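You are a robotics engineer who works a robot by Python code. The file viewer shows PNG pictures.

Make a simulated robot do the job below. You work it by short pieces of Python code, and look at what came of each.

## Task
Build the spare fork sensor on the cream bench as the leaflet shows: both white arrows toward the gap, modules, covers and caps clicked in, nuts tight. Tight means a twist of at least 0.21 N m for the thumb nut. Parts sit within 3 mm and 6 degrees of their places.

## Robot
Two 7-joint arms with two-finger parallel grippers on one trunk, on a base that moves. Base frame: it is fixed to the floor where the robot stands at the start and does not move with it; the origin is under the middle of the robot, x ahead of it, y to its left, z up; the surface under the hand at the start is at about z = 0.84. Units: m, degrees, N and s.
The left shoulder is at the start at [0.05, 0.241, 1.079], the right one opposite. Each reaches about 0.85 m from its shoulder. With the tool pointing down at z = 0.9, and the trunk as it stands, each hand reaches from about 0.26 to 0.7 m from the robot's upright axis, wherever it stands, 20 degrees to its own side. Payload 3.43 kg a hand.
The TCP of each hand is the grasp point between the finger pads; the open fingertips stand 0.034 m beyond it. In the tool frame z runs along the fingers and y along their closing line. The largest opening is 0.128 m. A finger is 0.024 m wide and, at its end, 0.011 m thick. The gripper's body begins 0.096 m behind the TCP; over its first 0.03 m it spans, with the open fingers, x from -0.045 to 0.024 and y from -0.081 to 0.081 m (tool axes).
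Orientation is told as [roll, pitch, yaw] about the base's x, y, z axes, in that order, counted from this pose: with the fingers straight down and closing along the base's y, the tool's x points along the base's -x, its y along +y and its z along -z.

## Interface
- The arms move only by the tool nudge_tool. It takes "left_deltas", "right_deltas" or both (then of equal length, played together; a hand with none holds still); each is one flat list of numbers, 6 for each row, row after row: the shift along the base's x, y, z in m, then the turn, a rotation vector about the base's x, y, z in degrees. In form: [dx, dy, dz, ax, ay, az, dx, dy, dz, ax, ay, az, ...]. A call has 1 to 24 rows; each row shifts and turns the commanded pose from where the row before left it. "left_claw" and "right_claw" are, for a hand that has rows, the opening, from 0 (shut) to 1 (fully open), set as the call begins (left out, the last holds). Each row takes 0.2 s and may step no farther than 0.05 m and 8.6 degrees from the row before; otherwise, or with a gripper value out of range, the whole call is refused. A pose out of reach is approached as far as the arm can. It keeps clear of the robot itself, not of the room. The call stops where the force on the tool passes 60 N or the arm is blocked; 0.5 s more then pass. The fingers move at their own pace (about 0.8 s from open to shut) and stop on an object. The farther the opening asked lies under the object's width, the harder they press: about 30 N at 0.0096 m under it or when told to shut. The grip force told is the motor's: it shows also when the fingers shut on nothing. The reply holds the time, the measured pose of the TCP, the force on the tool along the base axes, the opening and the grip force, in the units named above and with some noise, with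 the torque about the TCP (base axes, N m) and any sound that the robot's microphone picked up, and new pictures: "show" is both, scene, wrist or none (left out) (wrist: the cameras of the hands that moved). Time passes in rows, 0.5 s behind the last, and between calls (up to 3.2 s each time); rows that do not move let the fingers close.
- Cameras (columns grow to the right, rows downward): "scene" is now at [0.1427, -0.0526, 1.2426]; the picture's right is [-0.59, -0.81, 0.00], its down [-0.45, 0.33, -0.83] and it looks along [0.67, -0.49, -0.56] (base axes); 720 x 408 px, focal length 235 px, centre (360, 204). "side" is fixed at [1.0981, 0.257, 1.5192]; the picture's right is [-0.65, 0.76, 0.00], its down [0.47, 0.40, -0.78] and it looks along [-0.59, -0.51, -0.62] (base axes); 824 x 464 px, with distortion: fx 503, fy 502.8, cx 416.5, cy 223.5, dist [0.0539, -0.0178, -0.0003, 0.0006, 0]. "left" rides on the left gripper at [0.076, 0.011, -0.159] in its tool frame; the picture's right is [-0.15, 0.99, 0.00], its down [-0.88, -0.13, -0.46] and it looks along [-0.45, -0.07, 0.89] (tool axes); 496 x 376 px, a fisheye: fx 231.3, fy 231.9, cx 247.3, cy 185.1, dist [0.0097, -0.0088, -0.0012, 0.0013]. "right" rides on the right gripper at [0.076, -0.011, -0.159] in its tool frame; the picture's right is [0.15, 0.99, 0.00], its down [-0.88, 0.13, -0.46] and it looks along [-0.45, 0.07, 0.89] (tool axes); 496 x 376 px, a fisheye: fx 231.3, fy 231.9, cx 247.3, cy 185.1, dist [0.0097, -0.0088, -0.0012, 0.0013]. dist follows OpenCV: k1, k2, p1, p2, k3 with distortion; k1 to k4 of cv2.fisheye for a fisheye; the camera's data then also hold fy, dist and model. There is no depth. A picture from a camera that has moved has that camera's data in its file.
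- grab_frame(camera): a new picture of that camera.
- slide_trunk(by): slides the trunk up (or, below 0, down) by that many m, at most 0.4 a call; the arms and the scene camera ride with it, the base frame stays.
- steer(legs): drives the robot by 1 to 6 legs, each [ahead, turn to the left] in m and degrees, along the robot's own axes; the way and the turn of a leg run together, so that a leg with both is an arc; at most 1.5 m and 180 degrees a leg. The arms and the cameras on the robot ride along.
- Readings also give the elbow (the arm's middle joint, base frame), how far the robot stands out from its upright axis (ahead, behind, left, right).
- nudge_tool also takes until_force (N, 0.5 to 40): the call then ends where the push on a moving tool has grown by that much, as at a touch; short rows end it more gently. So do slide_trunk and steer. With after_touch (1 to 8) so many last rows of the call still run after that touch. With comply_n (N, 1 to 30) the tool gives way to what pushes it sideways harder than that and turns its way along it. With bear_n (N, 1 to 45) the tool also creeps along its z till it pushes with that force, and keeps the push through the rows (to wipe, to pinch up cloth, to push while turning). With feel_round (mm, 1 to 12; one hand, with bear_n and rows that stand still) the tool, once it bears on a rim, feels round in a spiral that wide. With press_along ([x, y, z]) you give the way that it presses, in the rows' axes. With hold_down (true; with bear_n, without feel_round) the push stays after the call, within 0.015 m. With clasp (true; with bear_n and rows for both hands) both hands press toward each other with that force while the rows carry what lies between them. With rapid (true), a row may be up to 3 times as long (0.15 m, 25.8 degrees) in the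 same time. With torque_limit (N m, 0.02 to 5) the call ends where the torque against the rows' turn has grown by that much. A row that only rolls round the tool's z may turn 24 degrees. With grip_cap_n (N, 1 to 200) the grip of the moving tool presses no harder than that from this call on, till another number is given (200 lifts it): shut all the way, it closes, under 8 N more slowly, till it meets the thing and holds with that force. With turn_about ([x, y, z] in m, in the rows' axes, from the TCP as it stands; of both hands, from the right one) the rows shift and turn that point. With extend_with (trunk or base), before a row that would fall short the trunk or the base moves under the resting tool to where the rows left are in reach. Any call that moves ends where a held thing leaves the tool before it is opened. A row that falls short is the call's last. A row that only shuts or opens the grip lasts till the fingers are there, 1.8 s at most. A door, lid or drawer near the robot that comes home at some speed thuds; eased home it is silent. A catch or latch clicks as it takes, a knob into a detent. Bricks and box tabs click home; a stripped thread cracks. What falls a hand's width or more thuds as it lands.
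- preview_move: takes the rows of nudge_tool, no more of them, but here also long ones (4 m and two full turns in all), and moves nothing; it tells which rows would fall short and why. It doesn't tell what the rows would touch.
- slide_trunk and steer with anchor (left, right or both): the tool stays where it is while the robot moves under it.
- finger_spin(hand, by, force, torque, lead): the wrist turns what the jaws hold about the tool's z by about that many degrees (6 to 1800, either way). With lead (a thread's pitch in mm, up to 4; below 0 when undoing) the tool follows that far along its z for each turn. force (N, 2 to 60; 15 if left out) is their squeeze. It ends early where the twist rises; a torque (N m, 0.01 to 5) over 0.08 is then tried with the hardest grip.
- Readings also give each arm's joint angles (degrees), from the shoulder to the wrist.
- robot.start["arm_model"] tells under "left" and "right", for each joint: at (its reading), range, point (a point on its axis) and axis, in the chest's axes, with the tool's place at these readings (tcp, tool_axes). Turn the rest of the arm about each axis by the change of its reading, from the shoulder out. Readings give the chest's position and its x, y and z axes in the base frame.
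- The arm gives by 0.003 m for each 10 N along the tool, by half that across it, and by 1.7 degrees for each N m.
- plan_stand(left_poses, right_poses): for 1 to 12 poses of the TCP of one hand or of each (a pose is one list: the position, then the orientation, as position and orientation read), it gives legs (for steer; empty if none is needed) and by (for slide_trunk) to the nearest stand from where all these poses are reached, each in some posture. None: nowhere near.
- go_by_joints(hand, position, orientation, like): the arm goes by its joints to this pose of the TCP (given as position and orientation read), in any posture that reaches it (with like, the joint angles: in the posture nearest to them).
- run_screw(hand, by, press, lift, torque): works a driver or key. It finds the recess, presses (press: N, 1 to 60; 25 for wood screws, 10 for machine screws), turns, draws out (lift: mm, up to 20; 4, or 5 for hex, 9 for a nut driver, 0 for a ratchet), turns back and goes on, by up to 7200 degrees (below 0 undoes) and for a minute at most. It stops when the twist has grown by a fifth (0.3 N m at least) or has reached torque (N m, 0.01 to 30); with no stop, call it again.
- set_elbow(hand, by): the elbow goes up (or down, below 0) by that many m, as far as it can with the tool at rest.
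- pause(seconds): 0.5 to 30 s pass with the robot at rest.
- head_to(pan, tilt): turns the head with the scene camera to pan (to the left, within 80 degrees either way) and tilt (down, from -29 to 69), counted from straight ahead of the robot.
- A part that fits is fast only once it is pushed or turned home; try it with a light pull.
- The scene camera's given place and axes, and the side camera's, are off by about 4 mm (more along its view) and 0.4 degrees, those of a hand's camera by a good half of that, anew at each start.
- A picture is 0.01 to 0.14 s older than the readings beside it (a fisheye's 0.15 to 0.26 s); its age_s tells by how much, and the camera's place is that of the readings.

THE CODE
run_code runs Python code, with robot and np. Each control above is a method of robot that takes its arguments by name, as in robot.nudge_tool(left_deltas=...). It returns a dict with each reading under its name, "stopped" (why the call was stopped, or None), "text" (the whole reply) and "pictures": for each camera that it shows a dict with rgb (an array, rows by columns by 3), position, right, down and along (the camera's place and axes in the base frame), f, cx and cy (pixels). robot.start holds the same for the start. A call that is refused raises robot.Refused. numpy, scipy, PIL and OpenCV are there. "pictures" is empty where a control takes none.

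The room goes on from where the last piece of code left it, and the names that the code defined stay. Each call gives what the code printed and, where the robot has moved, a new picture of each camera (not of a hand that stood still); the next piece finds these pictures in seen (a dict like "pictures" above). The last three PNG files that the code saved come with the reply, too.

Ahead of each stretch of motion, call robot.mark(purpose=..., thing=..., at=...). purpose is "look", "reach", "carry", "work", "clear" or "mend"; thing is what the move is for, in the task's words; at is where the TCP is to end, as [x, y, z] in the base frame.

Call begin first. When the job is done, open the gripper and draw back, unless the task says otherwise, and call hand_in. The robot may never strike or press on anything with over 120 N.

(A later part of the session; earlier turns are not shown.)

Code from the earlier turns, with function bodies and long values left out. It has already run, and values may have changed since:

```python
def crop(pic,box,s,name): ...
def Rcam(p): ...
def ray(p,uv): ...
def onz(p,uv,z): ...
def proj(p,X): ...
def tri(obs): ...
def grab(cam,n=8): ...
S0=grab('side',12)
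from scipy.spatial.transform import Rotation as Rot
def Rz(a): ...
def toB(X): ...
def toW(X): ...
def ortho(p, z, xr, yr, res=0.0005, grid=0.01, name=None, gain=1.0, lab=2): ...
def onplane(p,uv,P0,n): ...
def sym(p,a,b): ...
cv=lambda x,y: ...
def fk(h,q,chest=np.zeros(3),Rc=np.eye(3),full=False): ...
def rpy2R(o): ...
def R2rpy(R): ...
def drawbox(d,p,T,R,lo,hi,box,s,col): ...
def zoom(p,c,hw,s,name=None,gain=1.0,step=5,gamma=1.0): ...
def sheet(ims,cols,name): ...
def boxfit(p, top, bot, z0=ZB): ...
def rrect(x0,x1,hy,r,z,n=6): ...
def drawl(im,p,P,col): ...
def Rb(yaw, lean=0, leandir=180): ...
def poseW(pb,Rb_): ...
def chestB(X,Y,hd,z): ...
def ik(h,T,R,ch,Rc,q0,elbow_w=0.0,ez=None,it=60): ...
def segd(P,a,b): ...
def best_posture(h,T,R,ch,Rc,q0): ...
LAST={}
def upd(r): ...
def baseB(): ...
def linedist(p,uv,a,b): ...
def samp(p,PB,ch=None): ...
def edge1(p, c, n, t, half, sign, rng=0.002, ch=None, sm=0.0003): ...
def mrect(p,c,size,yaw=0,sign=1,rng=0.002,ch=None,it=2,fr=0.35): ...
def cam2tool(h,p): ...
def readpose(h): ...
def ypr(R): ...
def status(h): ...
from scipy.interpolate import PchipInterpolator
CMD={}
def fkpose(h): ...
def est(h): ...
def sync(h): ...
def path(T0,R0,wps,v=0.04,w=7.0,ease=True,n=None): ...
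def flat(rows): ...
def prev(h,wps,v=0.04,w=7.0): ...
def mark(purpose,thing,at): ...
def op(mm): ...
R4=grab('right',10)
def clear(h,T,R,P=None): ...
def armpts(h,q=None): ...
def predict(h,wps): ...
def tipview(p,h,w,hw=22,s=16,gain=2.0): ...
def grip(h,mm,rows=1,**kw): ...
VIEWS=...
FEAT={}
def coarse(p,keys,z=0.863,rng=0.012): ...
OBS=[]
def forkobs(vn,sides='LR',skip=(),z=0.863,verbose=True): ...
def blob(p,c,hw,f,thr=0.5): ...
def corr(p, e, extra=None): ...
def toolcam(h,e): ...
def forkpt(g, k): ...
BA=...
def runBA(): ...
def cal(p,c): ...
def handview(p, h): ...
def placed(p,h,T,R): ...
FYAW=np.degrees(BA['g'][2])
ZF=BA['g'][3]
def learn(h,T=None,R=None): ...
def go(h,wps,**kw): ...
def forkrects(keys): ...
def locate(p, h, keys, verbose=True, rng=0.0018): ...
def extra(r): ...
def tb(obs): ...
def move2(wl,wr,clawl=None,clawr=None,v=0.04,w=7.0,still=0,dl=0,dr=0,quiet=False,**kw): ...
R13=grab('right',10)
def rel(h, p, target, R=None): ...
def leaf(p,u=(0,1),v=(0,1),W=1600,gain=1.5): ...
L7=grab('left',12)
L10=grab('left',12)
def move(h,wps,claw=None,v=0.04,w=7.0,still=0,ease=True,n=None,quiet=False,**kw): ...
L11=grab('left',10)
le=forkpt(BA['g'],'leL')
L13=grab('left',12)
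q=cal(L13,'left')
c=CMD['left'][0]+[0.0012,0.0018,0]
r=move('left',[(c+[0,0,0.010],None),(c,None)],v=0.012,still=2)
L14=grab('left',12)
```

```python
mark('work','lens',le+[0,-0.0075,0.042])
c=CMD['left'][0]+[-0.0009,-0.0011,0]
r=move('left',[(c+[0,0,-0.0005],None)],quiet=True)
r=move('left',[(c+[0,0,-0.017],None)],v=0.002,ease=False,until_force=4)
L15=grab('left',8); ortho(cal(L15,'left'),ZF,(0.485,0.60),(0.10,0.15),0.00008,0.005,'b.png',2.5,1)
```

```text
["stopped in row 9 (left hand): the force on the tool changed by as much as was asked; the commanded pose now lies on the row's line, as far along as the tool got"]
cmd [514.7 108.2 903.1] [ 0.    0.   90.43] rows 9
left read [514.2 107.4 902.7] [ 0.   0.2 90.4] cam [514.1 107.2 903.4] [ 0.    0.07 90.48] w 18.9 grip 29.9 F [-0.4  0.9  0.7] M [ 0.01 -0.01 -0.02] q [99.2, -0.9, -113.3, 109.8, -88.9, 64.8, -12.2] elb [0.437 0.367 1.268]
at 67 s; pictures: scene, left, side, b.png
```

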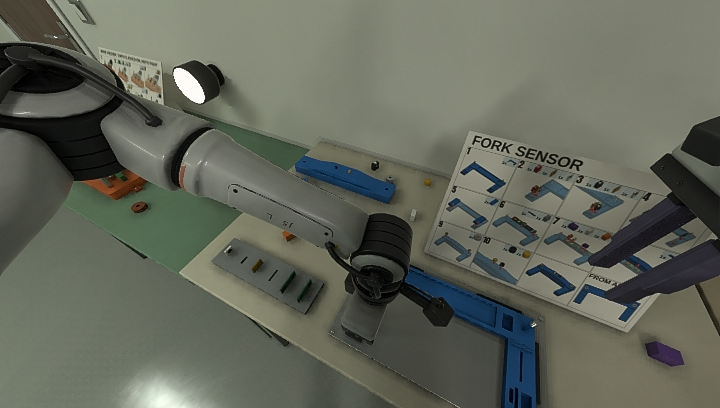

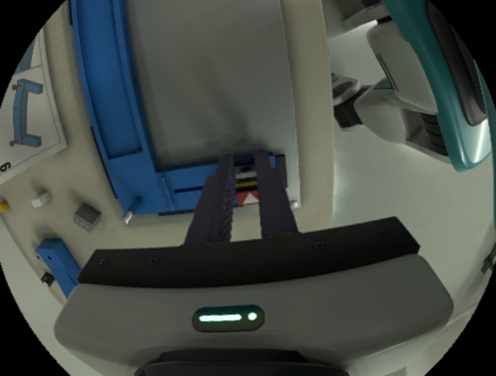

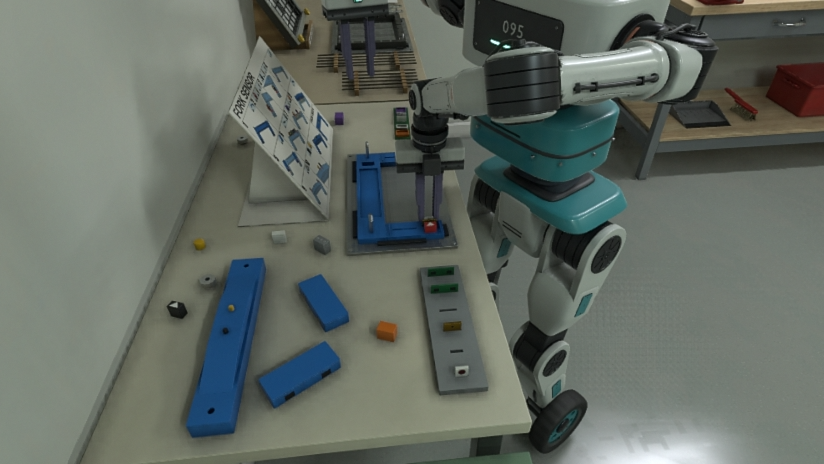

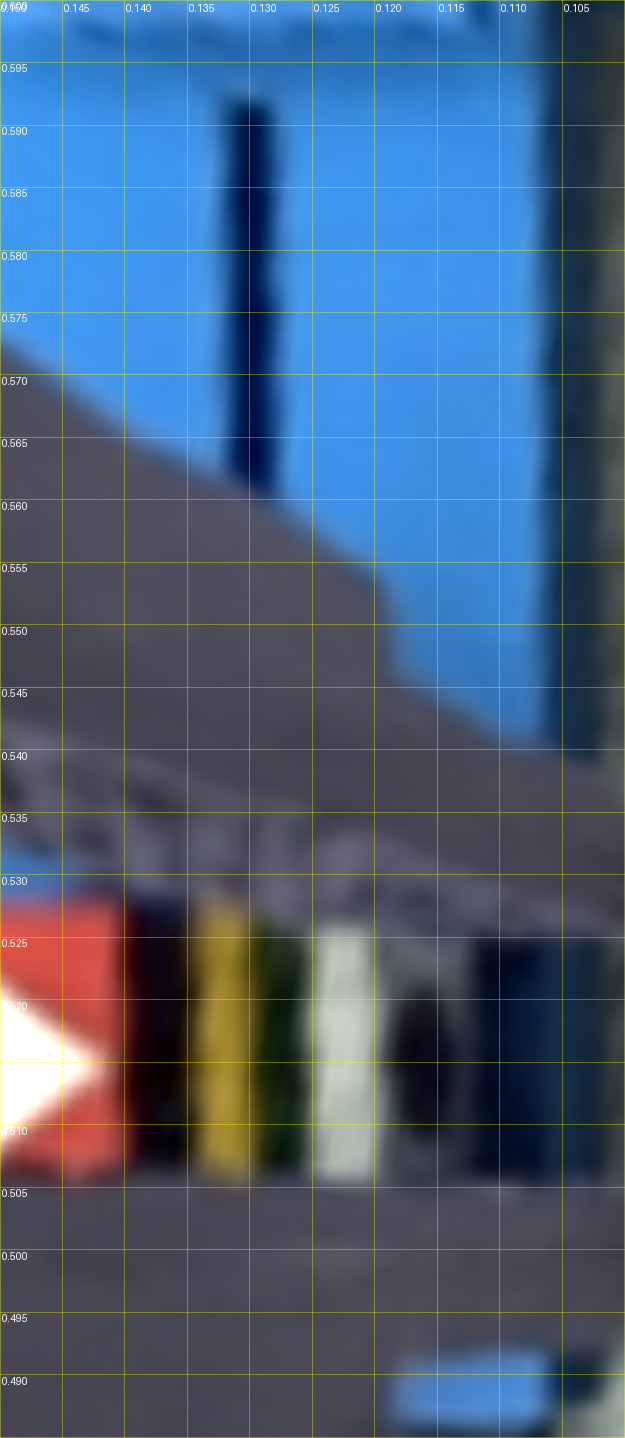

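```python
mark('clear','lens',le+[0,-0.0075,0.13])
c=CMD['left'][0].copy()
r=move('left',[(c+[0,0,-0.0003],None)],claw=op(28),still=2,quiet=True)
r=move('left',[(c+[0,0,0.03],None),(c+[0.02,0.05,0.10],Rb(75))],still=1)
L16=grab('left',10)
ortho(cal(L16,'left'),0.876,(0.485,0.545),(0.10,0.16),0.00008,0.005,'b.png',2,1)
def steer(legs):
    b0=baseB(); r=upd(robot.steer(legs=legs)); b1=baseB(); print(r['stopped'],b1.round(4),extra(r))
    for h in('left','right'): sync(h)
    return r
mark('reach','black module',[0.975,0.303,0.888])
r=steer([[0,-60]]); status('left'); status('right')
```

```text
cmd [ 534.7  158.2 1003.1] [ 0.  0. 75.] rows 5
left read [ 532.5  159.9 1002. ] [-0.3  0.2 74.8] cam [ 532.1  159.4 1002.4] [-0.32  0.13 74.98] w 27.8 grip 0.0 F [ 0.1 -0.1  1.1] M [0.   0.   0.02] q [107.2, 11.0, -103.2, 111.3, -77.6, 74.8, -39.6] elb [0.396 0.415 1.31 ]
None [  0.2439  -0.0035 -29.5   ] []
left read [ 525.2 -175.9 1001.7] [-0.1  0.  14.3] cam [ 525.2 -175.6 1002.3] [-0.03 -0.17 14.28] w 27.8 grip 0.1 F [0.8 0.5 0.5] M [ 0.02 -0.01  0.02] q [107.2, 10.7, -103.2, 111.1, -77.5, 75.0, -39.3] elb [0.681 0.068 1.313]
right read [ 300.5 -424.  1110.6] [  -0.1    0.  -135.8] cam [ 300.1 -423.1 1110.7] [   0.06   -0.07 -135.72] w 36.2 grip 0.1 F [ 1.1  0.8 -0.7] M [0.   0.   0.03] q [146.4, 88.6, -116.4, 137.2, -66.3, 108.9, -21.8] elb [ 0.033 -0.513  1.241]
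at 73 s; pictures: scene, right, left, side, b.png
```

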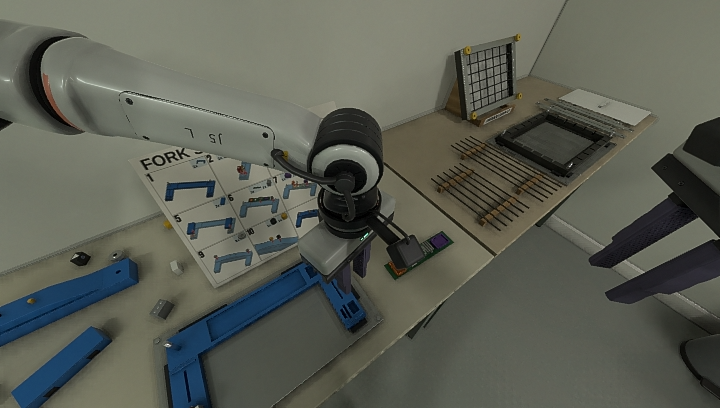

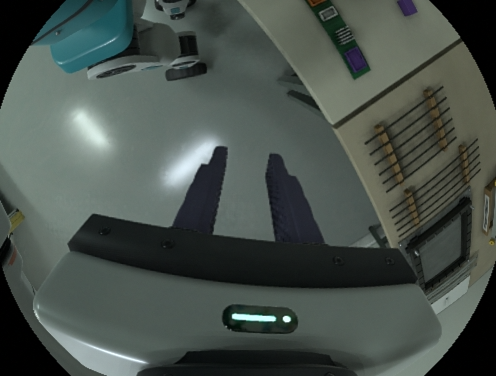

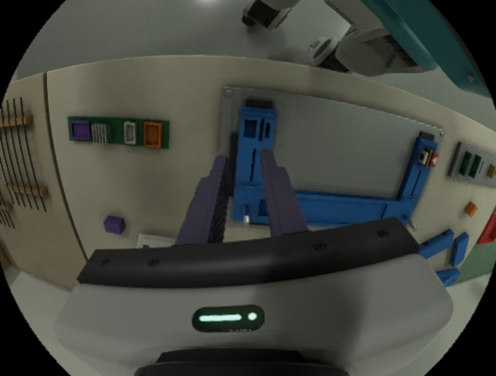

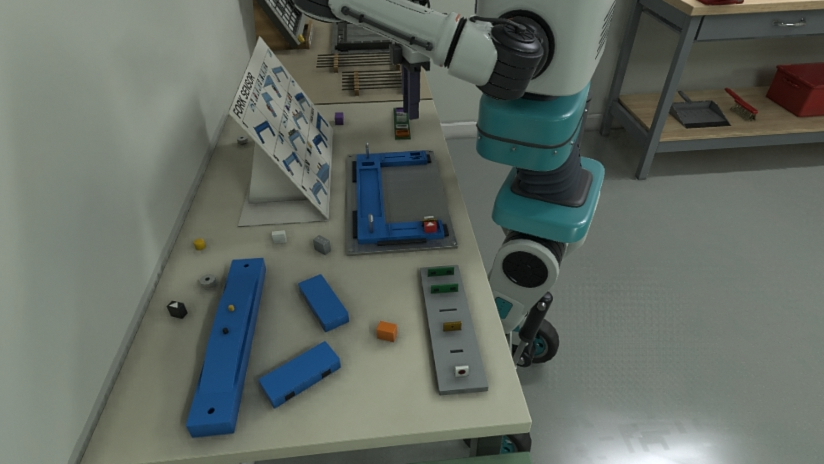

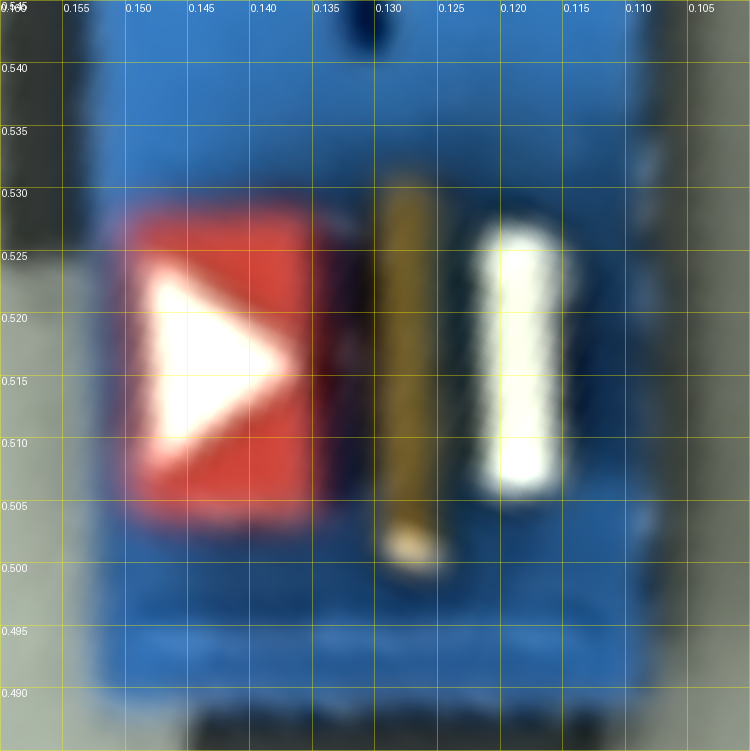

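```python
L17=grab('left',12); R14=grab('right',10); C6=grab('scene',8)
VIEWS['L17']=(L17,'left',3); forkobs('L17','R',z=ZF); VIEWS['C6']=(C6,'scene',3); forkobs('C6','R',z=ZF); VIEWS['R13']=(R13,'right',2); forkobs('R13','R',z=ZF)
VIEWS['L7']=(L7,'left',2); forkobs('L7','L',skip=('pkL','grL'),z=ZF)
OBS=[o for o in OBS if o[0] not in('R10','R5')]
# the pads hold things on y=0: add the brass plate's and the lens's dots as mid-plane marks
import io,contextlib
runBA(); FYAW=np.degrees(BA['g'][2]); ZF=BA['g'][3]
ortho(cal(L17,'left'),ZF,(0.485,0.545),(-0.195,-0.135),0.00008,0.005,'b.png',3,1)
b=tb([(cal(R4,'right'),(408,156)),(cal(S0,'side'),(174.7,304.6))]); print(b)
wp=[([0.58,0.02,1.02],Rb(5)),([0.76,0.24,1.02],Rb(-12)),([0.93,0.30,0.985],Rb(-21)),([0.973,0.304,0.935],Rb(-22))]
prev('left',wp+[([0.975,0.304,0.888],None)])
rows,pq=path(*CMD['left'],wp,0.045,7.5)
predict('left',pq[::2]+[([0.975,0.304,0.888],Rb(-22))])
```

```text
L17 R 0.82 ['pkR 518.7 -173.4', 'brR 518.7 -158.5', 'leR 518.3 -150.3', 'grR 571.0 -164.2', 'gy 638.9 -137.3(x)']
C6 R 0.62 ['pkR 517.8 -165.8', 'brR 517.7 -150.7', 'leR 517.6 -142.7', 'grR 570.2 -156.5(x)', 'gy 639.7 -131.4']
R13 R 0.93 ['pkR 515.4 -168.3', 'brR 515.2 -153.4', 'leR 515.4 -145.2', 'grR 567.7 -159.1', 'gy 635.1 -132.9']
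L7 L 0.77 ['brL 516.0 123.0', 'leL 516.5 115.0']
C0 rms px 0.12 noise [-0.2 -0.1 -0.1] [-0.02  0.02 -0.02]
C1 rms px 0.08 noise [0.1 0.2 0.1] [ 0.02 -0.01  0.  ]
C2 rms px 0.06 noise [0.1 0.  0. ] [ 0.01 -0.   -0.02]
C3 rms px 0.12 noise [ 0.3 -0.3 -0.1] [-0.04 -0.03 -0.02]
C6 rms px 0.16 noise [0.1 0.2 0. ] [ 0.02 -0.01  0.05]
L0 rms px 0.07 noise [ 0.1 -0.1  0.1] [-0.02 -0.01  0.02]
L1 rms px 0.09 noise [-0.3  0.3 -0. ] [0.03 0.04 0.  ]
L17 rms px 0.09 noise [-0.3 -0.5 -0.3] [-0.03  0.03 -0.01]
L2 rms px 0.10 noise [ 0.2  0.2 -0.2] [ 0.04 -0.03 -0.03]
L3 rms px 0.04 noise [0.2 0.  0. ] [ 0.01 -0.03  0.  ]
L7 rms px 0.16 noise [1.3 0.7 0.2] [ 0.03 -0.05 -0.02]
R0 rms px 0.10 noise [-0.8 -0.   0.1] [-0.03  0.07 -0.  ]
R1 rms px 0.11 noise [-0.6  0.   0.1] [-0.01  0.06  0.01]
R13 rms px 0.09 noise [-0.1 -0.6  0.2] [-0.06  0.01  0.03]
R2 rms px 0.13 noise [ 0.2  0.2 -0.3] [-0.   -0.03  0.01]
R3 rms px 0.15 noise [-0.   0.7  0.3] [0.09 0.01 0.  ]
R4 rms px 0.25 noise [ 0.  -0.2  0.1] [-0.01 -0.   -0.03]
R6 rms px 0.11 noise [ 0.3  0.6 -0.4] [ 0.02 -0.01  0.01]
R7 rms px 0.10 noise [-0.4 -0.4  0.3] [-0.02  0.01  0.01]
R9 rms px 0.13 noise [ 0.2 -0.6 -0. ] [-0.03 -0.01  0.  ]
S0 rms px 0.08 noise [-0. -0. -0.] [ 0. -0.  0.]
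right tips [[-0.3, -0.1], [-0.4, -0.2], [0.2, -0.0], [-0.4, 0.2], [0.5, 0.1], [0.3, -0.0], [-0.2, -0.1]] screws [[0.1, -0.1], [-0.0, 0.3], [-0.3, -0.3], [0.1, 0.1]]
left tips [[0.1, -0.3], [0.4, -0.4], [0.1, 0.3], [0.2, 0.3]] screws [[0.0, -0.1], [-0.2, 1.3], [0.1, 0.0], [-0.2, -0.8]]
right [-0.08  0.55  1.  ] [-0.2   0.14  0.06] sd [0.22 0.28 0.73] [0.08 0.06 0.05]
left [ 1.79 -0.62 -0.86] [-0.08  0.21  0.03] sd [0.23 0.29 0.73] [0.08 0.06 0.05]
scene [ 0.09 -0.85  7.24] [-0.09  0.29 -0.6 ] sd [1.2  1.27 0.87] [0.14 0.12 0.08]
side [0.37 0.29 1.98] [-0.07 -0.26  0.2 ] sd [2.6  1.96 2.09] [0.1  0.14 0.15]
fork [ 516.2   -16.27    7.78  860.28  154.99  140.02  131.9    52.01  145.98  119.79 -120.06] sd [0.33 0.29 0.94 0.82 0.17 0.16 0.15 0.12 0.17 0.2  0.19]
tool [  11.82    0.43   22.82 -104.29   29.01   53.18]
{'lb': array([920.8,  61.9, 843. ]), 'nut2': array([ 971.6, -309.2,  856.3]), 'tri': array([977.9, -84.2, 862.4]), 'yel': array([983.7, 120.5, 855.4])}
(array([976.6, 302.3, 864.1]), np.float64(1.0))
left hand would fall short: row 17, 18, 19 (row 17: joint 7 at its end (1 is at the shoulder); short by 0.02 m and 1.0 degrees; another posture of the arm reaches the last pose; with extend_with the robot looks for a place from which the rows are in reach)
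[ 0.529 -0.149  1.005] [ 108.   16. -103.  117.  -78.   75.  -40.] 0.0 [0.689 0.094 1.315] {'body': (270, 471), 'motor': (261, 461), 'cam': 393, 'wrist': 335, 'forearm': 286}
[ 0.549 -0.063  1.015] [ 111.   33. -104.  132.  -78.   76.  -46.] 0.0 [0.702 0.187 1.318] {'body': (260, 454), 'motor': (249, 441), 'cam': 381, 'wrist': 322, 'forearm': 300}
[0.578 0.016 1.02 ] [ 114.   53. -107.  141.  -79.   81.  -60.] 0.0 [0.685 0.294 1.3  ] {'body': (241, 430), 'motor': (227, 413), 'cam': 358, 'wrist': 299, 'forearm': 317}
[0.619 0.093 1.02 ] [ 148.   67. -145.  142.  -77.   75.  -87.] 2.5 [0.618 0.384 1.329] {'body': (211, 395), 'motor': (194, 374), 'cam': 325, 'wrist': 266, 'forearm': 302}
[0.675 0.167 1.02 ] [ 149.   93. -141.  135.  -86.   98. -112.] 0.0 [0.57  0.446 1.214] {'body': (173, 334), 'motor': (169, 317), 'cam': 297, 'wrist': 241, 'forearm': 277}
[0.739 0.226 1.02 ] [ 149.   99. -137.  121.  -91.  103. -136.] 0.0 [0.554 0.453 1.187] {'body': (152, 264), 'motor': (167, 252), 'cam': 281, 'wrist': 231, 'forearm': 266}
[0.812 0.265 1.016] [ 146.   92. -140.  102.  -90.   96. -154.] 0.0 [0.573 0.444 1.219] {'body': (146, 185), 'motor': (177, 177), 'cam': 268, 'wrist': 228, 'forearm': 262}
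[0.898 0.294 0.997] [  96.   80.  -96.   79.  -90.   90. -170.] 9.8 [0.617 0.41  1.229] {'body': (164, 95), 'motor': (207, 91), 'cam': 263, 'wrist': 240, 'forearm': 260}
[0.963 0.304 0.951] [  96.   73. -106.   69.  -90.   79. -170.] 50.4 [0.646 0.38  1.23 ] {'body': (190, 28), 'motor': (237, 26), 'cam': 266, 'wrist': 257, 'forearm': 227}
[0.975 0.304 0.888] [  86.   69. -105.   65.  -90.   70. -170.] 57.6 [0.656 0.366 1.21 ] {'body': (202, 16), 'motor': (251, 14), 'cam': 271, 'wrist': 261, 'forearm': 210}
at 73 s; pictures: scene, side, b.png
```

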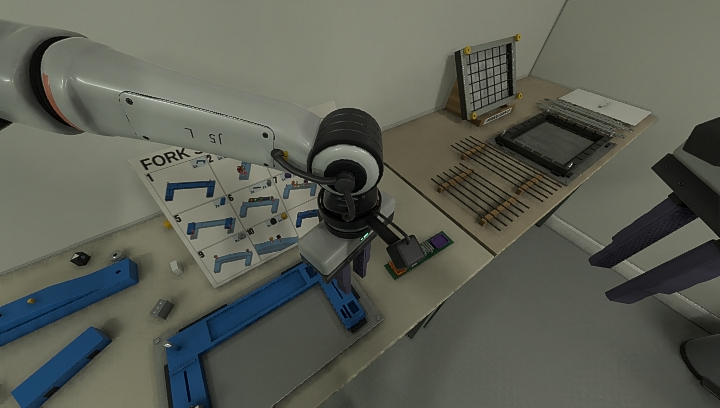

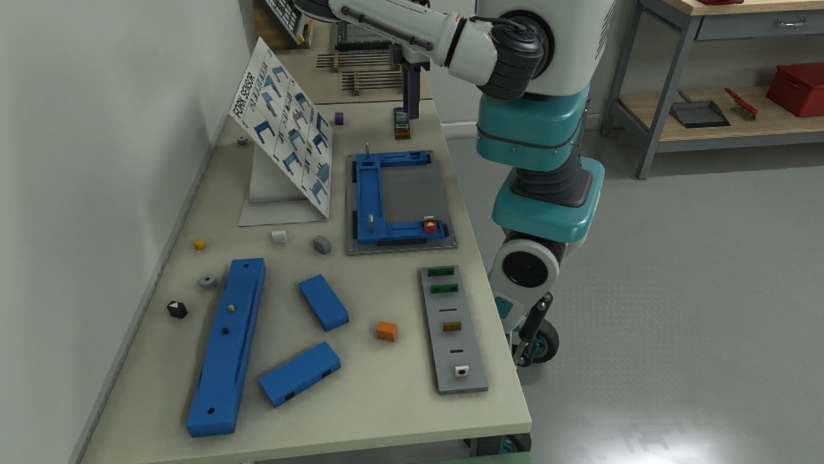

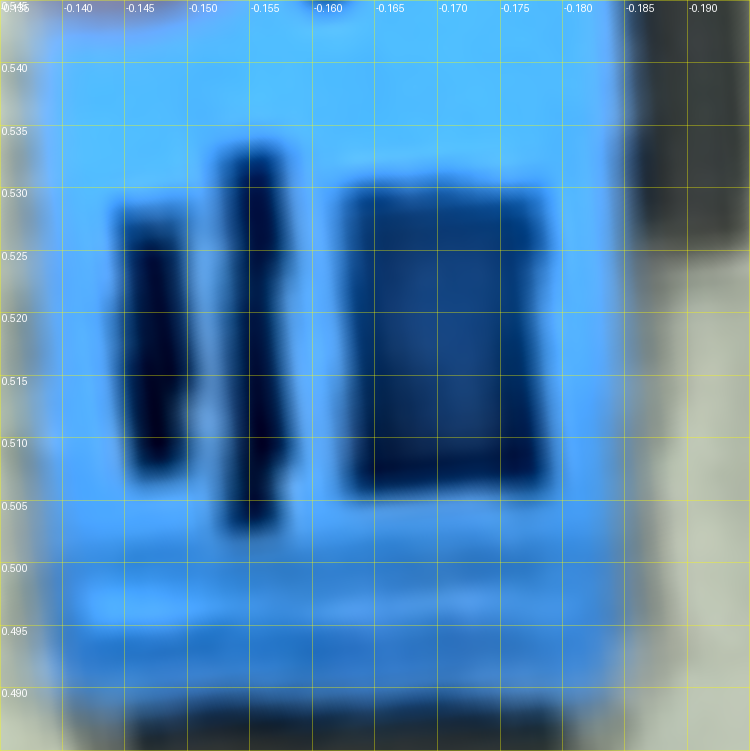

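```python
def path(T0,R0,wps,v=0.04,w=7.0,ease=True,n=None):
    Ts=[np.array(T0)]+[np.array(a,float) for a,b in wps]; Rs=[R0]
    for a,b in wps: Rs.append(Rs[-1] if b is None else b)
    seg=[max(np.linalg.norm(Ts[i+1]-Ts[i])/v,np.degrees(Rot.from_matrix(Rs[i+1]@Rs[i].T).magnitude())/w,1e-3) for i in range(len(wps))]
    s=np.r_[0,np.cumsum(seg)]; f=PchipInterpolator(s,np.array(Ts)) if len(Ts)>2 else (lambda u:Ts[0]+np.outer(u/s[-1],Ts[1]-Ts[0]))
    N=n or max(1,int(np.ceil(s[-1]+(1.0 if ease and s[-1]>1.5 else 0)))); wl=8.5 if w<=8.5 else 25
    while True:
        wt=np.ones(N)
        if ease and N>=3: wt[0]=.6;wt[-1]=.4
        u=np.cumsum(wt)/wt.sum()*s[-1]; P=f(u); Q=[]
        for x in u:
            i=min(np.searchsorted(s,x,side='left')-1,len(seg)-1); i=max(i,0)
            Q.append(Rot.from_rotvec(Rot.from_matrix(Rs[i+1]@Rs[i].T).as_rotvec()*min(1,(x-s[i])/seg[i])).as_matrix()@Rs[i])
        rows=[];t,r=Ts[0],R0
        for a,b in zip(P,Q):
            rows.append(np.r_[toW(a-t),toW(Rot.from_matrix(b@r.T).as_rotvec(degrees=True))]); t,r=a,b
        rows=np.array(rows)
        if np.linalg.norm(rows[:,:3],axis=1).max()<0.0495 and np.linalg.norm(rows[:,3:],axis=1).max()<wl: return rows,list(zip(P,Q))
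        N+=1
wp=[([0.60,0.02,1.03],Rb(120)),([0.72,0.20,1.03],Rb(230)),([0.88,0.295,1.0],Rb(325)),([0.965,0.303,0.945],Rb(338))]
prev('left',wp+[([0.9766,0.303,0.888],None)],w=17)
rows,pq=path(*CMD['left'],wp,0.045,17); print(len(rows))
predict('left',pq[::2]+[([0.9766,0.303,0.888],Rb(-22))])
```

```text
every row is in reach
22
[ 0.531 -0.156  1.006] [ 109.   14. -104.  115.  -77.   74.  -29.] 0.0 [0.687 0.089 1.318] {'body': (259, 458), 'motor': (259, 458), 'cam': 387, 'wrist': 334, 'forearm': 290}
[ 0.551 -0.093  1.018] [ 115.   27. -107.  126.  -75.   73.    1.] 0.0 [0.694 0.158 1.337] {'body': (230, 417), 'motor': (254, 446), 'cam': 353, 'wrist': 322, 'forearm': 309}
[ 0.576 -0.032  1.027] [ 120.   40. -112.  134.  -74.   74.   27.] 0.0 [0.688 0.236 1.343] {'body': (215, 395), 'motor': (256, 442), 'cam': 301, 'wrist': 304, 'forearm': 321}
[0.603 0.027 1.03 ] [ 125.   55. -118.  138.  -75.   77.   50.] 0.0 [0.667 0.314 1.327] {'body': (191, 366), 'motor': (236, 418), 'cam': 235, 'wrist': 283, 'forearm': 317}
[0.635 0.086 1.03 ] [ 129.   72. -122.  139.  -78.   85.   70.] 0.0 [0.632 0.386 1.287] {'body': (198, 355), 'motor': (221, 395), 'cam': 181, 'wrist': 257, 'forearm': 295}
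[0.671 0.143 1.03 ] [ 131.   86. -122.  135.  -82.   94.   89.] 0.0 [0.59  0.431 1.242] {'body': (163, 331), 'motor': (199, 363), 'cam': 162, 'wrist': 239, 'forearm': 277}
[0.712 0.192 1.03 ] [ 131.   93. -121.  127.  -86.   99.  108.] 0.0 [0.565 0.449 1.215] {'body': (143, 263), 'motor': (187, 312), 'cam': 210, 'wrist': 231, 'forearm': 268}
[0.759 0.234 1.027] [ 131.   95. -121.  116.  -89.  100.  128.] 0.0 [0.559 0.452 1.21 ] {'body': (149, 208), 'motor': (165, 259), 'cam': 261, 'wrist': 228, 'forearm': 265}
[0.815 0.272 1.017] [ 129.   91. -123.  101.  -90.   96.  150.] 0.0 [0.571 0.445 1.221] {'body': (195, 152), 'motor': (175, 189), 'cam': 296, 'wrist': 233, 'forearm': 267}
[0.877 0.294 1.001] [ 138.   79. -145.   81.  -81.   84.  170.] 4.8 [0.606 0.416 1.264] {'body': (167, 102), 'motor': (193, 113), 'cam': 284, 'wrist': 241, 'forearm': 272}
[0.949 0.303 0.957] [ 114.   64. -140.   56.  -65.   74.  169.] 0.0 [0.663 0.351 1.269] {'body': (183, 39), 'motor': (229, 39), 'cam': 267, 'wrist': 252, 'forearm': 267}
[0.977 0.303 0.888] [  93.   55. -134.   36.  -54.   69.  161.] 0.0 [0.692 0.302 1.221] {'body': (202, 14), 'motor': (251, 12), 'cam': 270, 'wrist': 261, 'forearm': 248}
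at 73 s; pictures: scene, side
```

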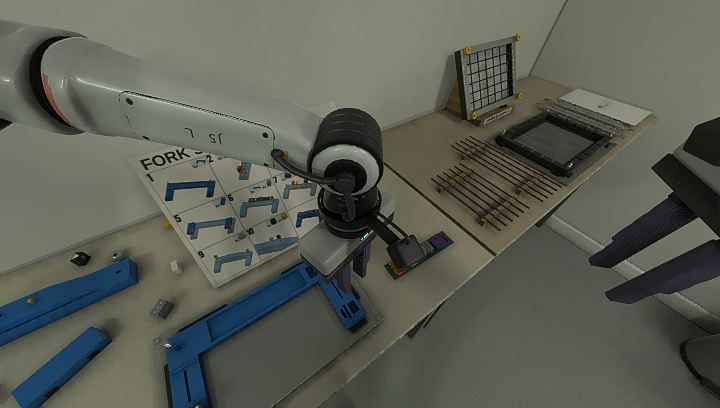

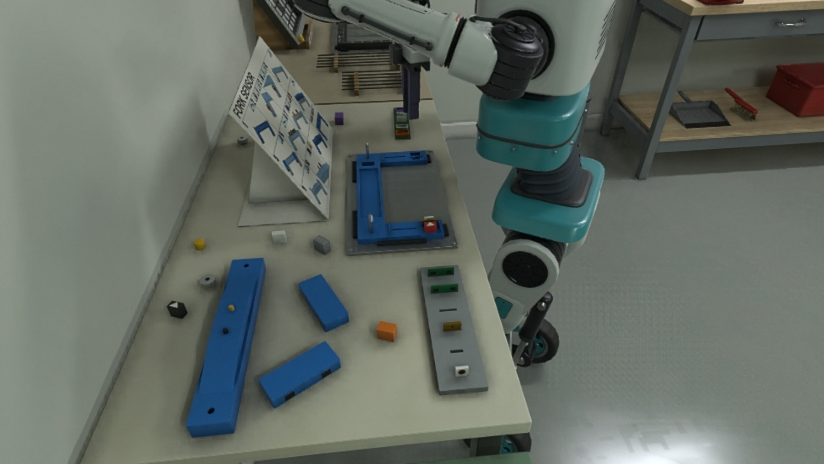

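```python
wp=[([0.60,0.02,1.03],Rb(110)),([0.72,0.20,1.03],Rb(215)),([0.87,0.295,1.0],Rb(300)),([0.967,0.303,0.935],Rb(338))]
prev('left',wp,w=17)
r=move('left',wp,v=0.045,w=17,rapid=True,still=2,claw=op(32))
L18=grab('left',12)
ortho(cal(L18,'left'),0.8635,(0.95,1.0),(0.278,0.328),0.00006,0.005,'a.png',2.5,1)
print('bench back edge',toB(onz(cal(L18,'left'),[(250,200)],0.84)))
```

```text
every row is in reach
cmd [967. 303. 935.] [  0.   0. -22.] rows 23
left read [965.7 301.3 936.1] [  0.    0.1 -22. ] cam [964.8 303.5 935. ] [ -0.03   0.06 -21.89] w 31.7 grip 0.0 F [0.6 0.2 0.3] M [-0.01  0.04 -0.01] q [100.4, 62.2, -124.3, 47.0, -68.8, 75.5, 168.3] elb [0.678 0.337 1.237]
bench back edge [1.0317 0.2712 0.84  ]
at 77 s; pictures: scene, left, side, a.png
```

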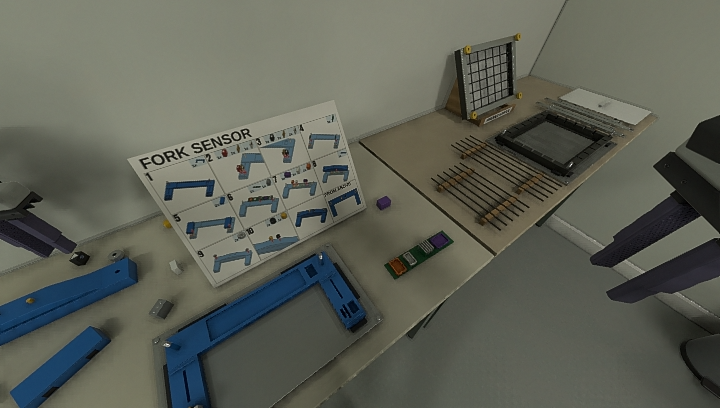

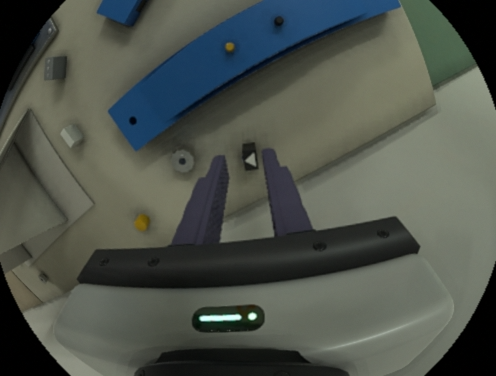

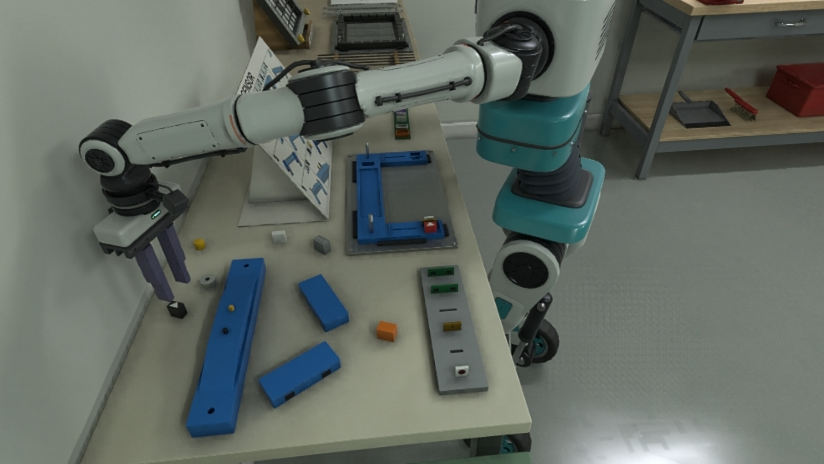

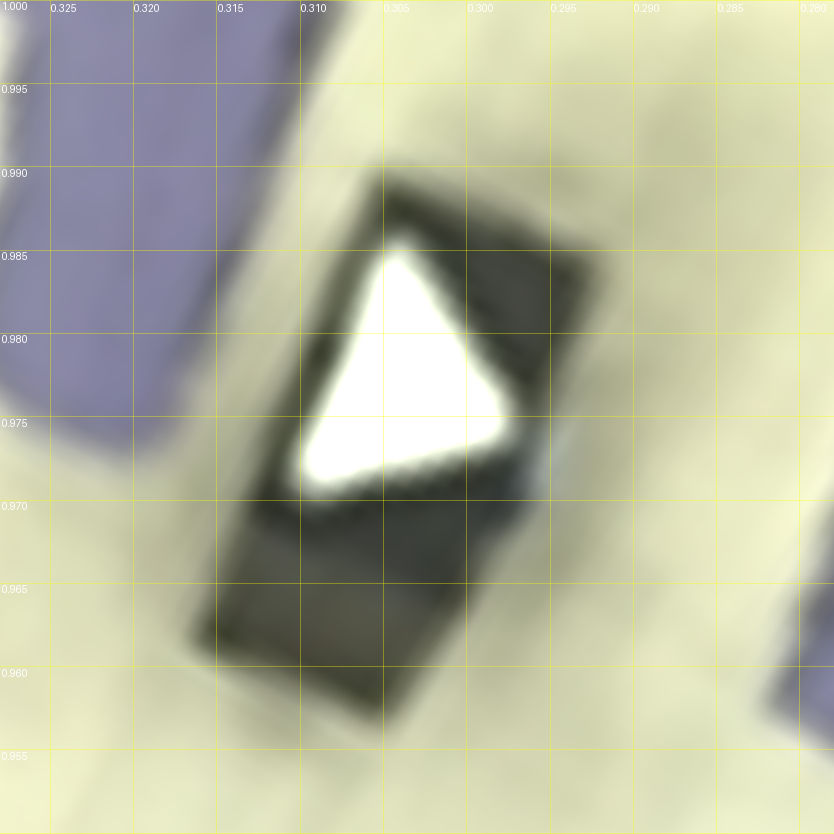

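```python
c=rel('left',L18,[0.9763,0.3022,0.8882]); c=(c+np.array([0.9763,0.3022,0.8882]))/2
r=move('left',[(c+[0,0,0.02],Rb(-21.8)),(c,None)],v=0.015,still=1)
L19=grab('left',10)
sheet([ortho(handview(L19,'left'),z,(-0.02,0.02),(-0.03,0.03),0.00008,0.005,None,2.2,1) for z in(-0.025,-0.049)],2,'a.png')
```

```text
cmd [977.4 301.9 888.2] [  0.    0.  -21.8] rows 6
left read [977.5 300.6 888.4] [ -0.    0.1 -22.2] cam [976.7 301.5 888.4] [ -0.07  -0.07 -22.12] w 31.7 grip 0.0 F [-0.4 -1.5 -0.2] M [ 0.01 -0.01  0.02] q [89.9, 56.9, -121.9, 36.6, -63.4, 71.6, 163.0] elb [0.689 0.309 1.209]
at 79 s; pictures: scene, left, side, a.png
```

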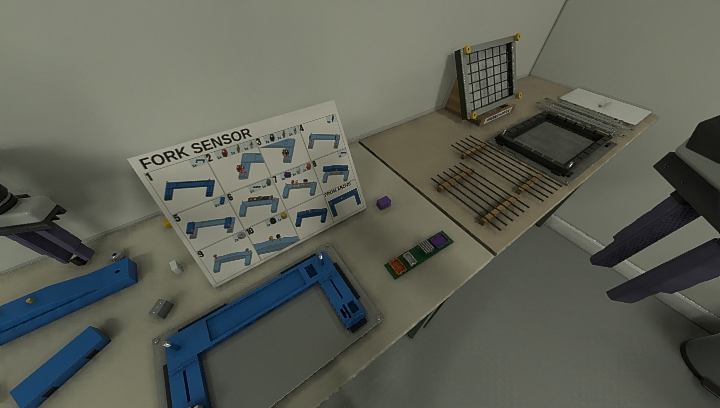

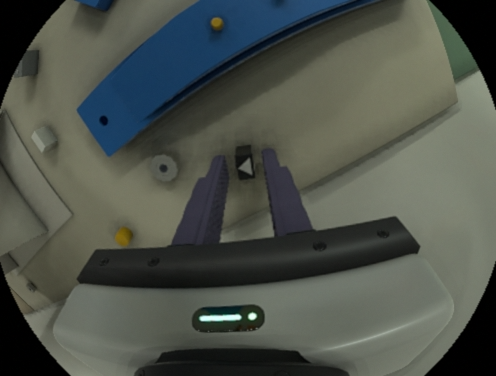

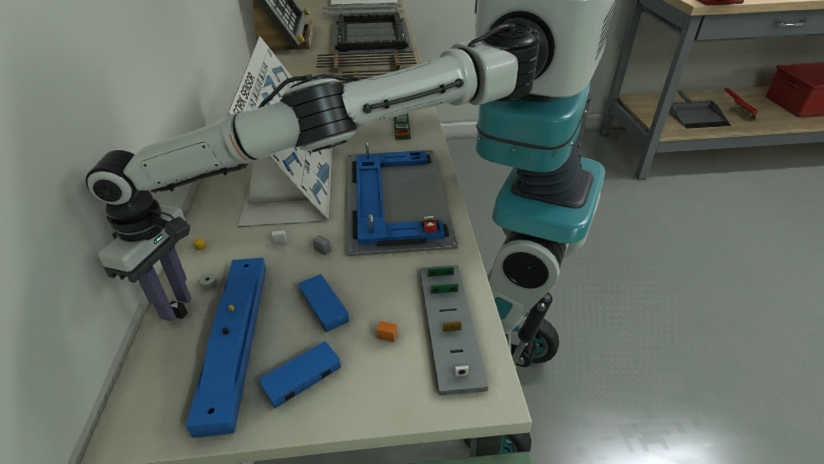

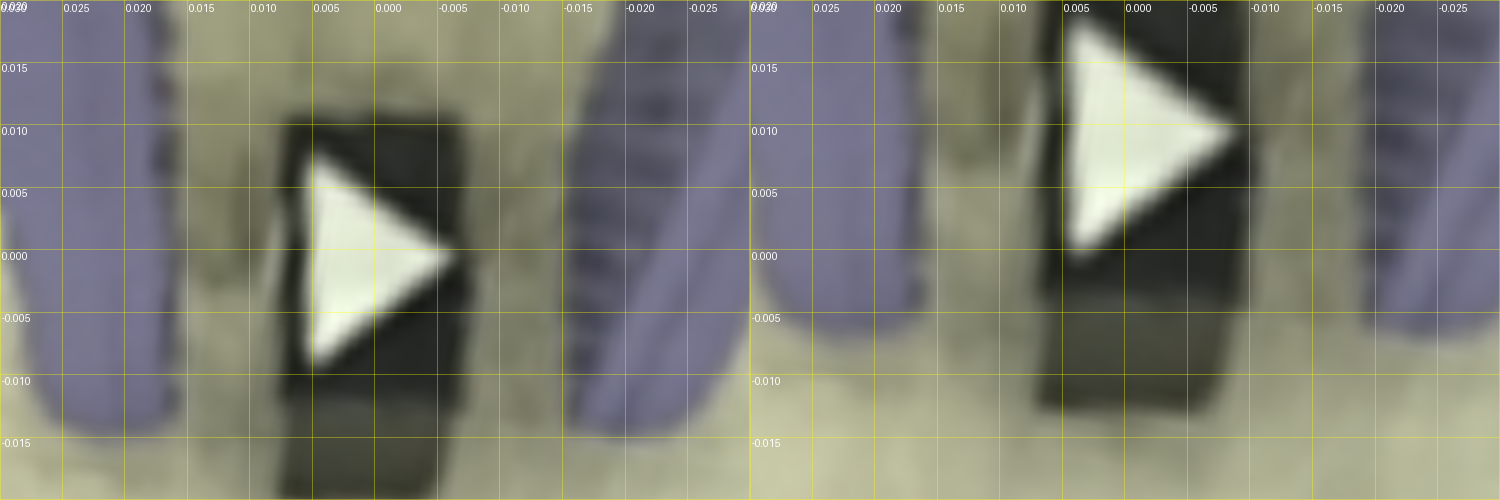

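```python
r=grip('left',0); L20=grab('left',6)
pk=forkpt(BA['g'],'pkR'); mark('carry','black module',pk+[0,0,0.04]); c=CMD['left'][0].copy()
wp=[(c+[-0.002,0,0.035],None),([0.92,0.29,0.975],Rb(320)),([0.72,0.17,1.0],Rb(265)),([0.56,-0.08,0.99],Rb(200)),(pk+[-0.004,0,0.09],Rb(180+FYAW))]
prev('left',wp+[(pk+[0,0,0.04],None),(pk+[0,0,0.1],None),([0.52,0.1,0.97],Rb(130)),([0.508,0.396,0.95],Rb(90)),([0.508,0.396,0.893],Rb(90)),([0.508,0.476,0.893],Rb(90))],w=8)
r=move('left',wp,v=0.045,w=8.3,still=2)
L21=grab('left',12)
sheet([ortho(handview(L21,'left'),z,(-0.03,0.02),(-0.03,0.03),0.00008,0.005,None,2.2,1) for z in(-0.025,-0.0495)],2,'a.png')
ortho(cal(L21,'left'),ZF,(0.48,0.60),(-0.2,-0.12),0.0001,0.005,'b.png',2.0,2)
```

```text
left read [977.6 300.7 888.4] [  0.    0.1 -21.8] cam [977.2 301.6 888.1] [ -0.01  -0.01 -21.65] w 14.1 grip 30.0 F [0.8 0.1 0. ] M [ 0.01 -0.01  0.02] q [89.9, 56.9, -121.9, 36.7, -63.4, 71.5, 163.3] elb [0.689 0.309 1.209]
left hand would fall short: row 16, 17, 18, 19, 20, 21, 22, 23, 24 (row 16: joint 4 at its end (1 is at the shoulder); short by 0.044 m and 6.0 degrees; another posture of the arm reaches the last pose; with extend_with the robot looks for a place from which the rows are in reach)
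cmd [ 513.4 -171.3  950.3] [   0.      0.   -179.55] rows 23
left read [ 512.5 -170.4  949.2] [   0.     0.1 -179.7] cam [ 512.3 -170.4  950.8] [   0.11   -0.   -179.76] w 14.1 grip 30.0 F [ 0.7 -0.2  0.6] M [-0.03 -0.01  0.03] q [102.7, 8.5, -108.8, 112.8, -84.6, 69.8, 131.2] elb [0.679 0.056 1.291]
at 84 s; pictures: scene, left, side, a.png, b.png
```

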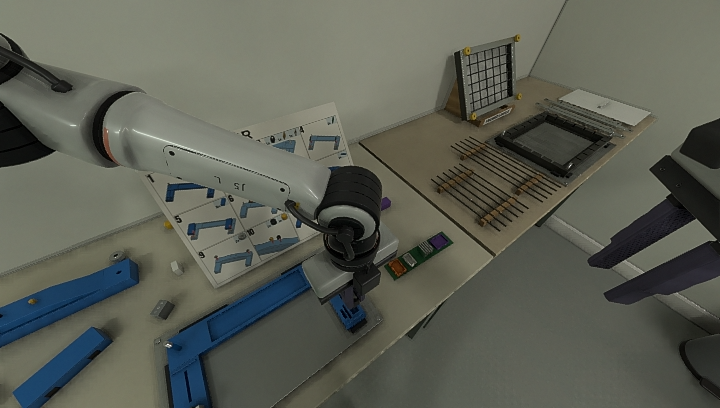

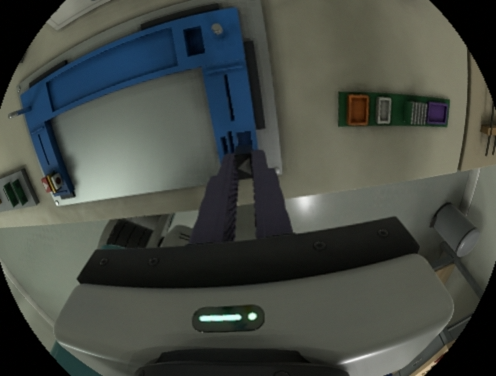

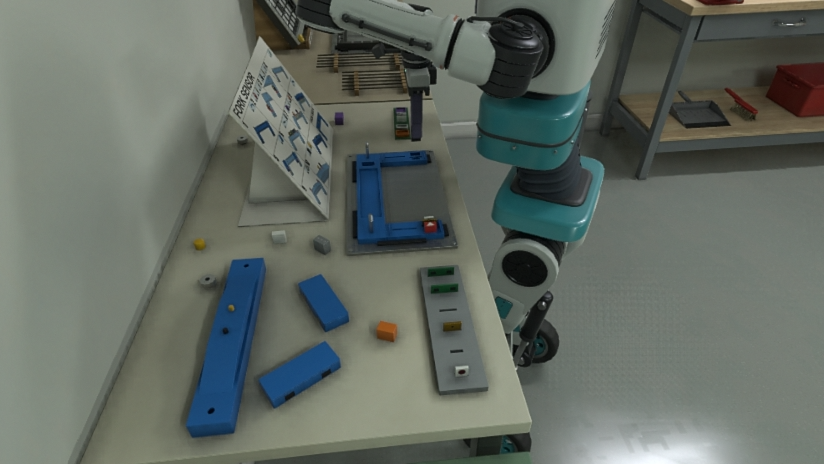

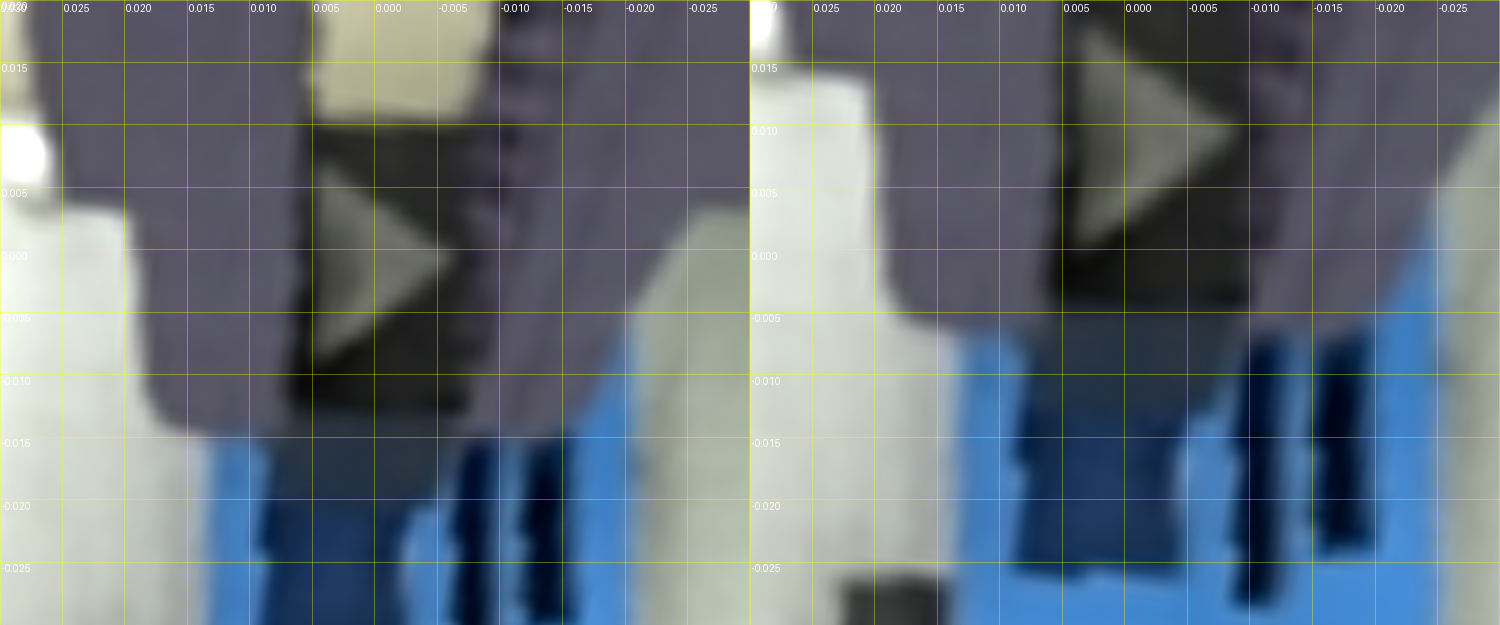

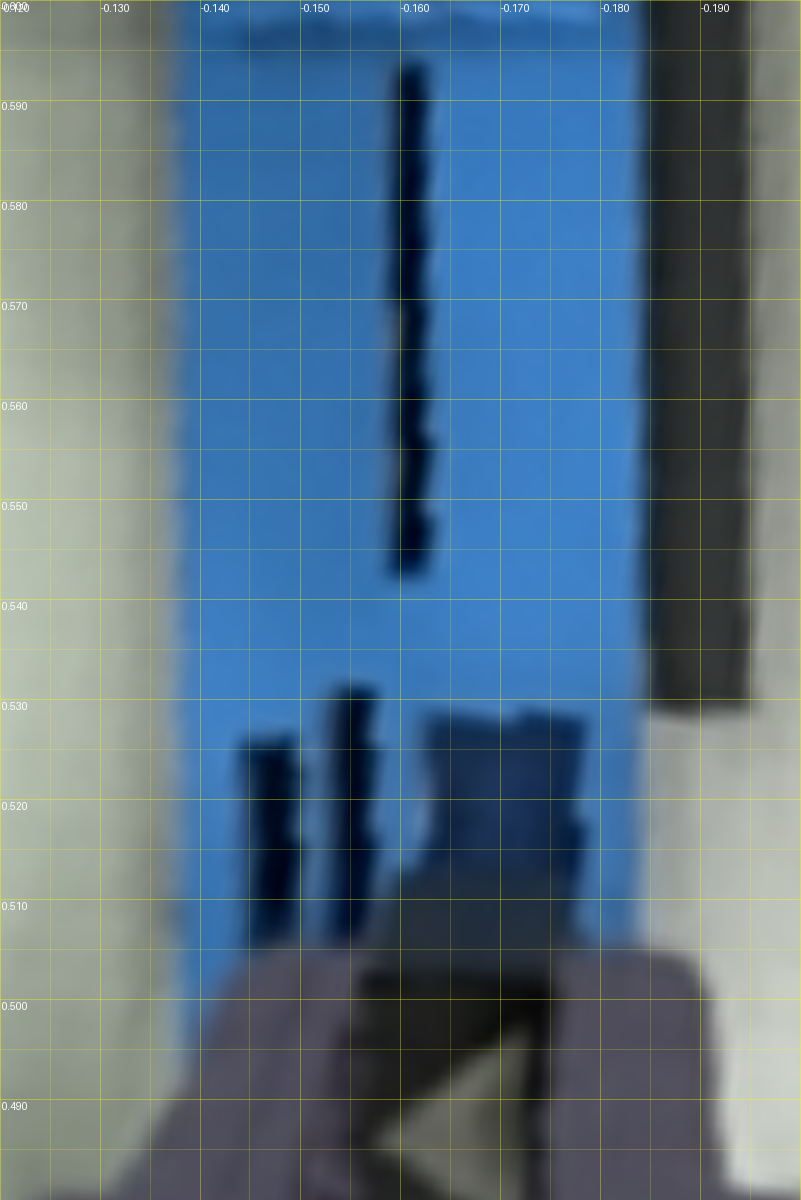

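```python
c=CMD['left'][0]+[0.0024,0.0003,0]; c[2]=0.9135
r=move('left',[(c+[0,0,0.015],None),(c,None)],v=0.015,still=2)
L22=grab('left',12)
ortho(cal(L22,'left'),ZF,(0.485,0.60),(-0.195,-0.135),0.00008,0.005,'b.png',2.5,1)
q=cal(L22,'left'); c=forkpt(BA['g'],'grR'); c2,s2,qq=mrect(q,c,FEAT['grR'][1],FYAW,it=3,ch=[0,.3,.7]); print(c2,((c2-c)*1e3).round(2),(s2*1e3).round(1))
```

```text
cmd [ 515.8 -171.   913.5] [   0.      0.   -179.55] rows 6
left read [ 515.  -171.4  913.2] [  -0.1    0.1 -179.6] cam [ 515.4 -172.1  912.9] [   0.      0.03 -179.65] w 14.1 grip 30.2 F [-0.5 -0.1  0.4] M [-0.01  0.01 -0.03] q [98.8, 7.3, -112.6, 111.1, -89.4, 67.0, 131.9] elb [0.684 0.049 1.264]
[ 0.5682 -0.1634  0.8603] [-1.16 -1.54  0.  ] [50.9  3.3]
at 86 s; pictures: scene, left, side, b.png
```

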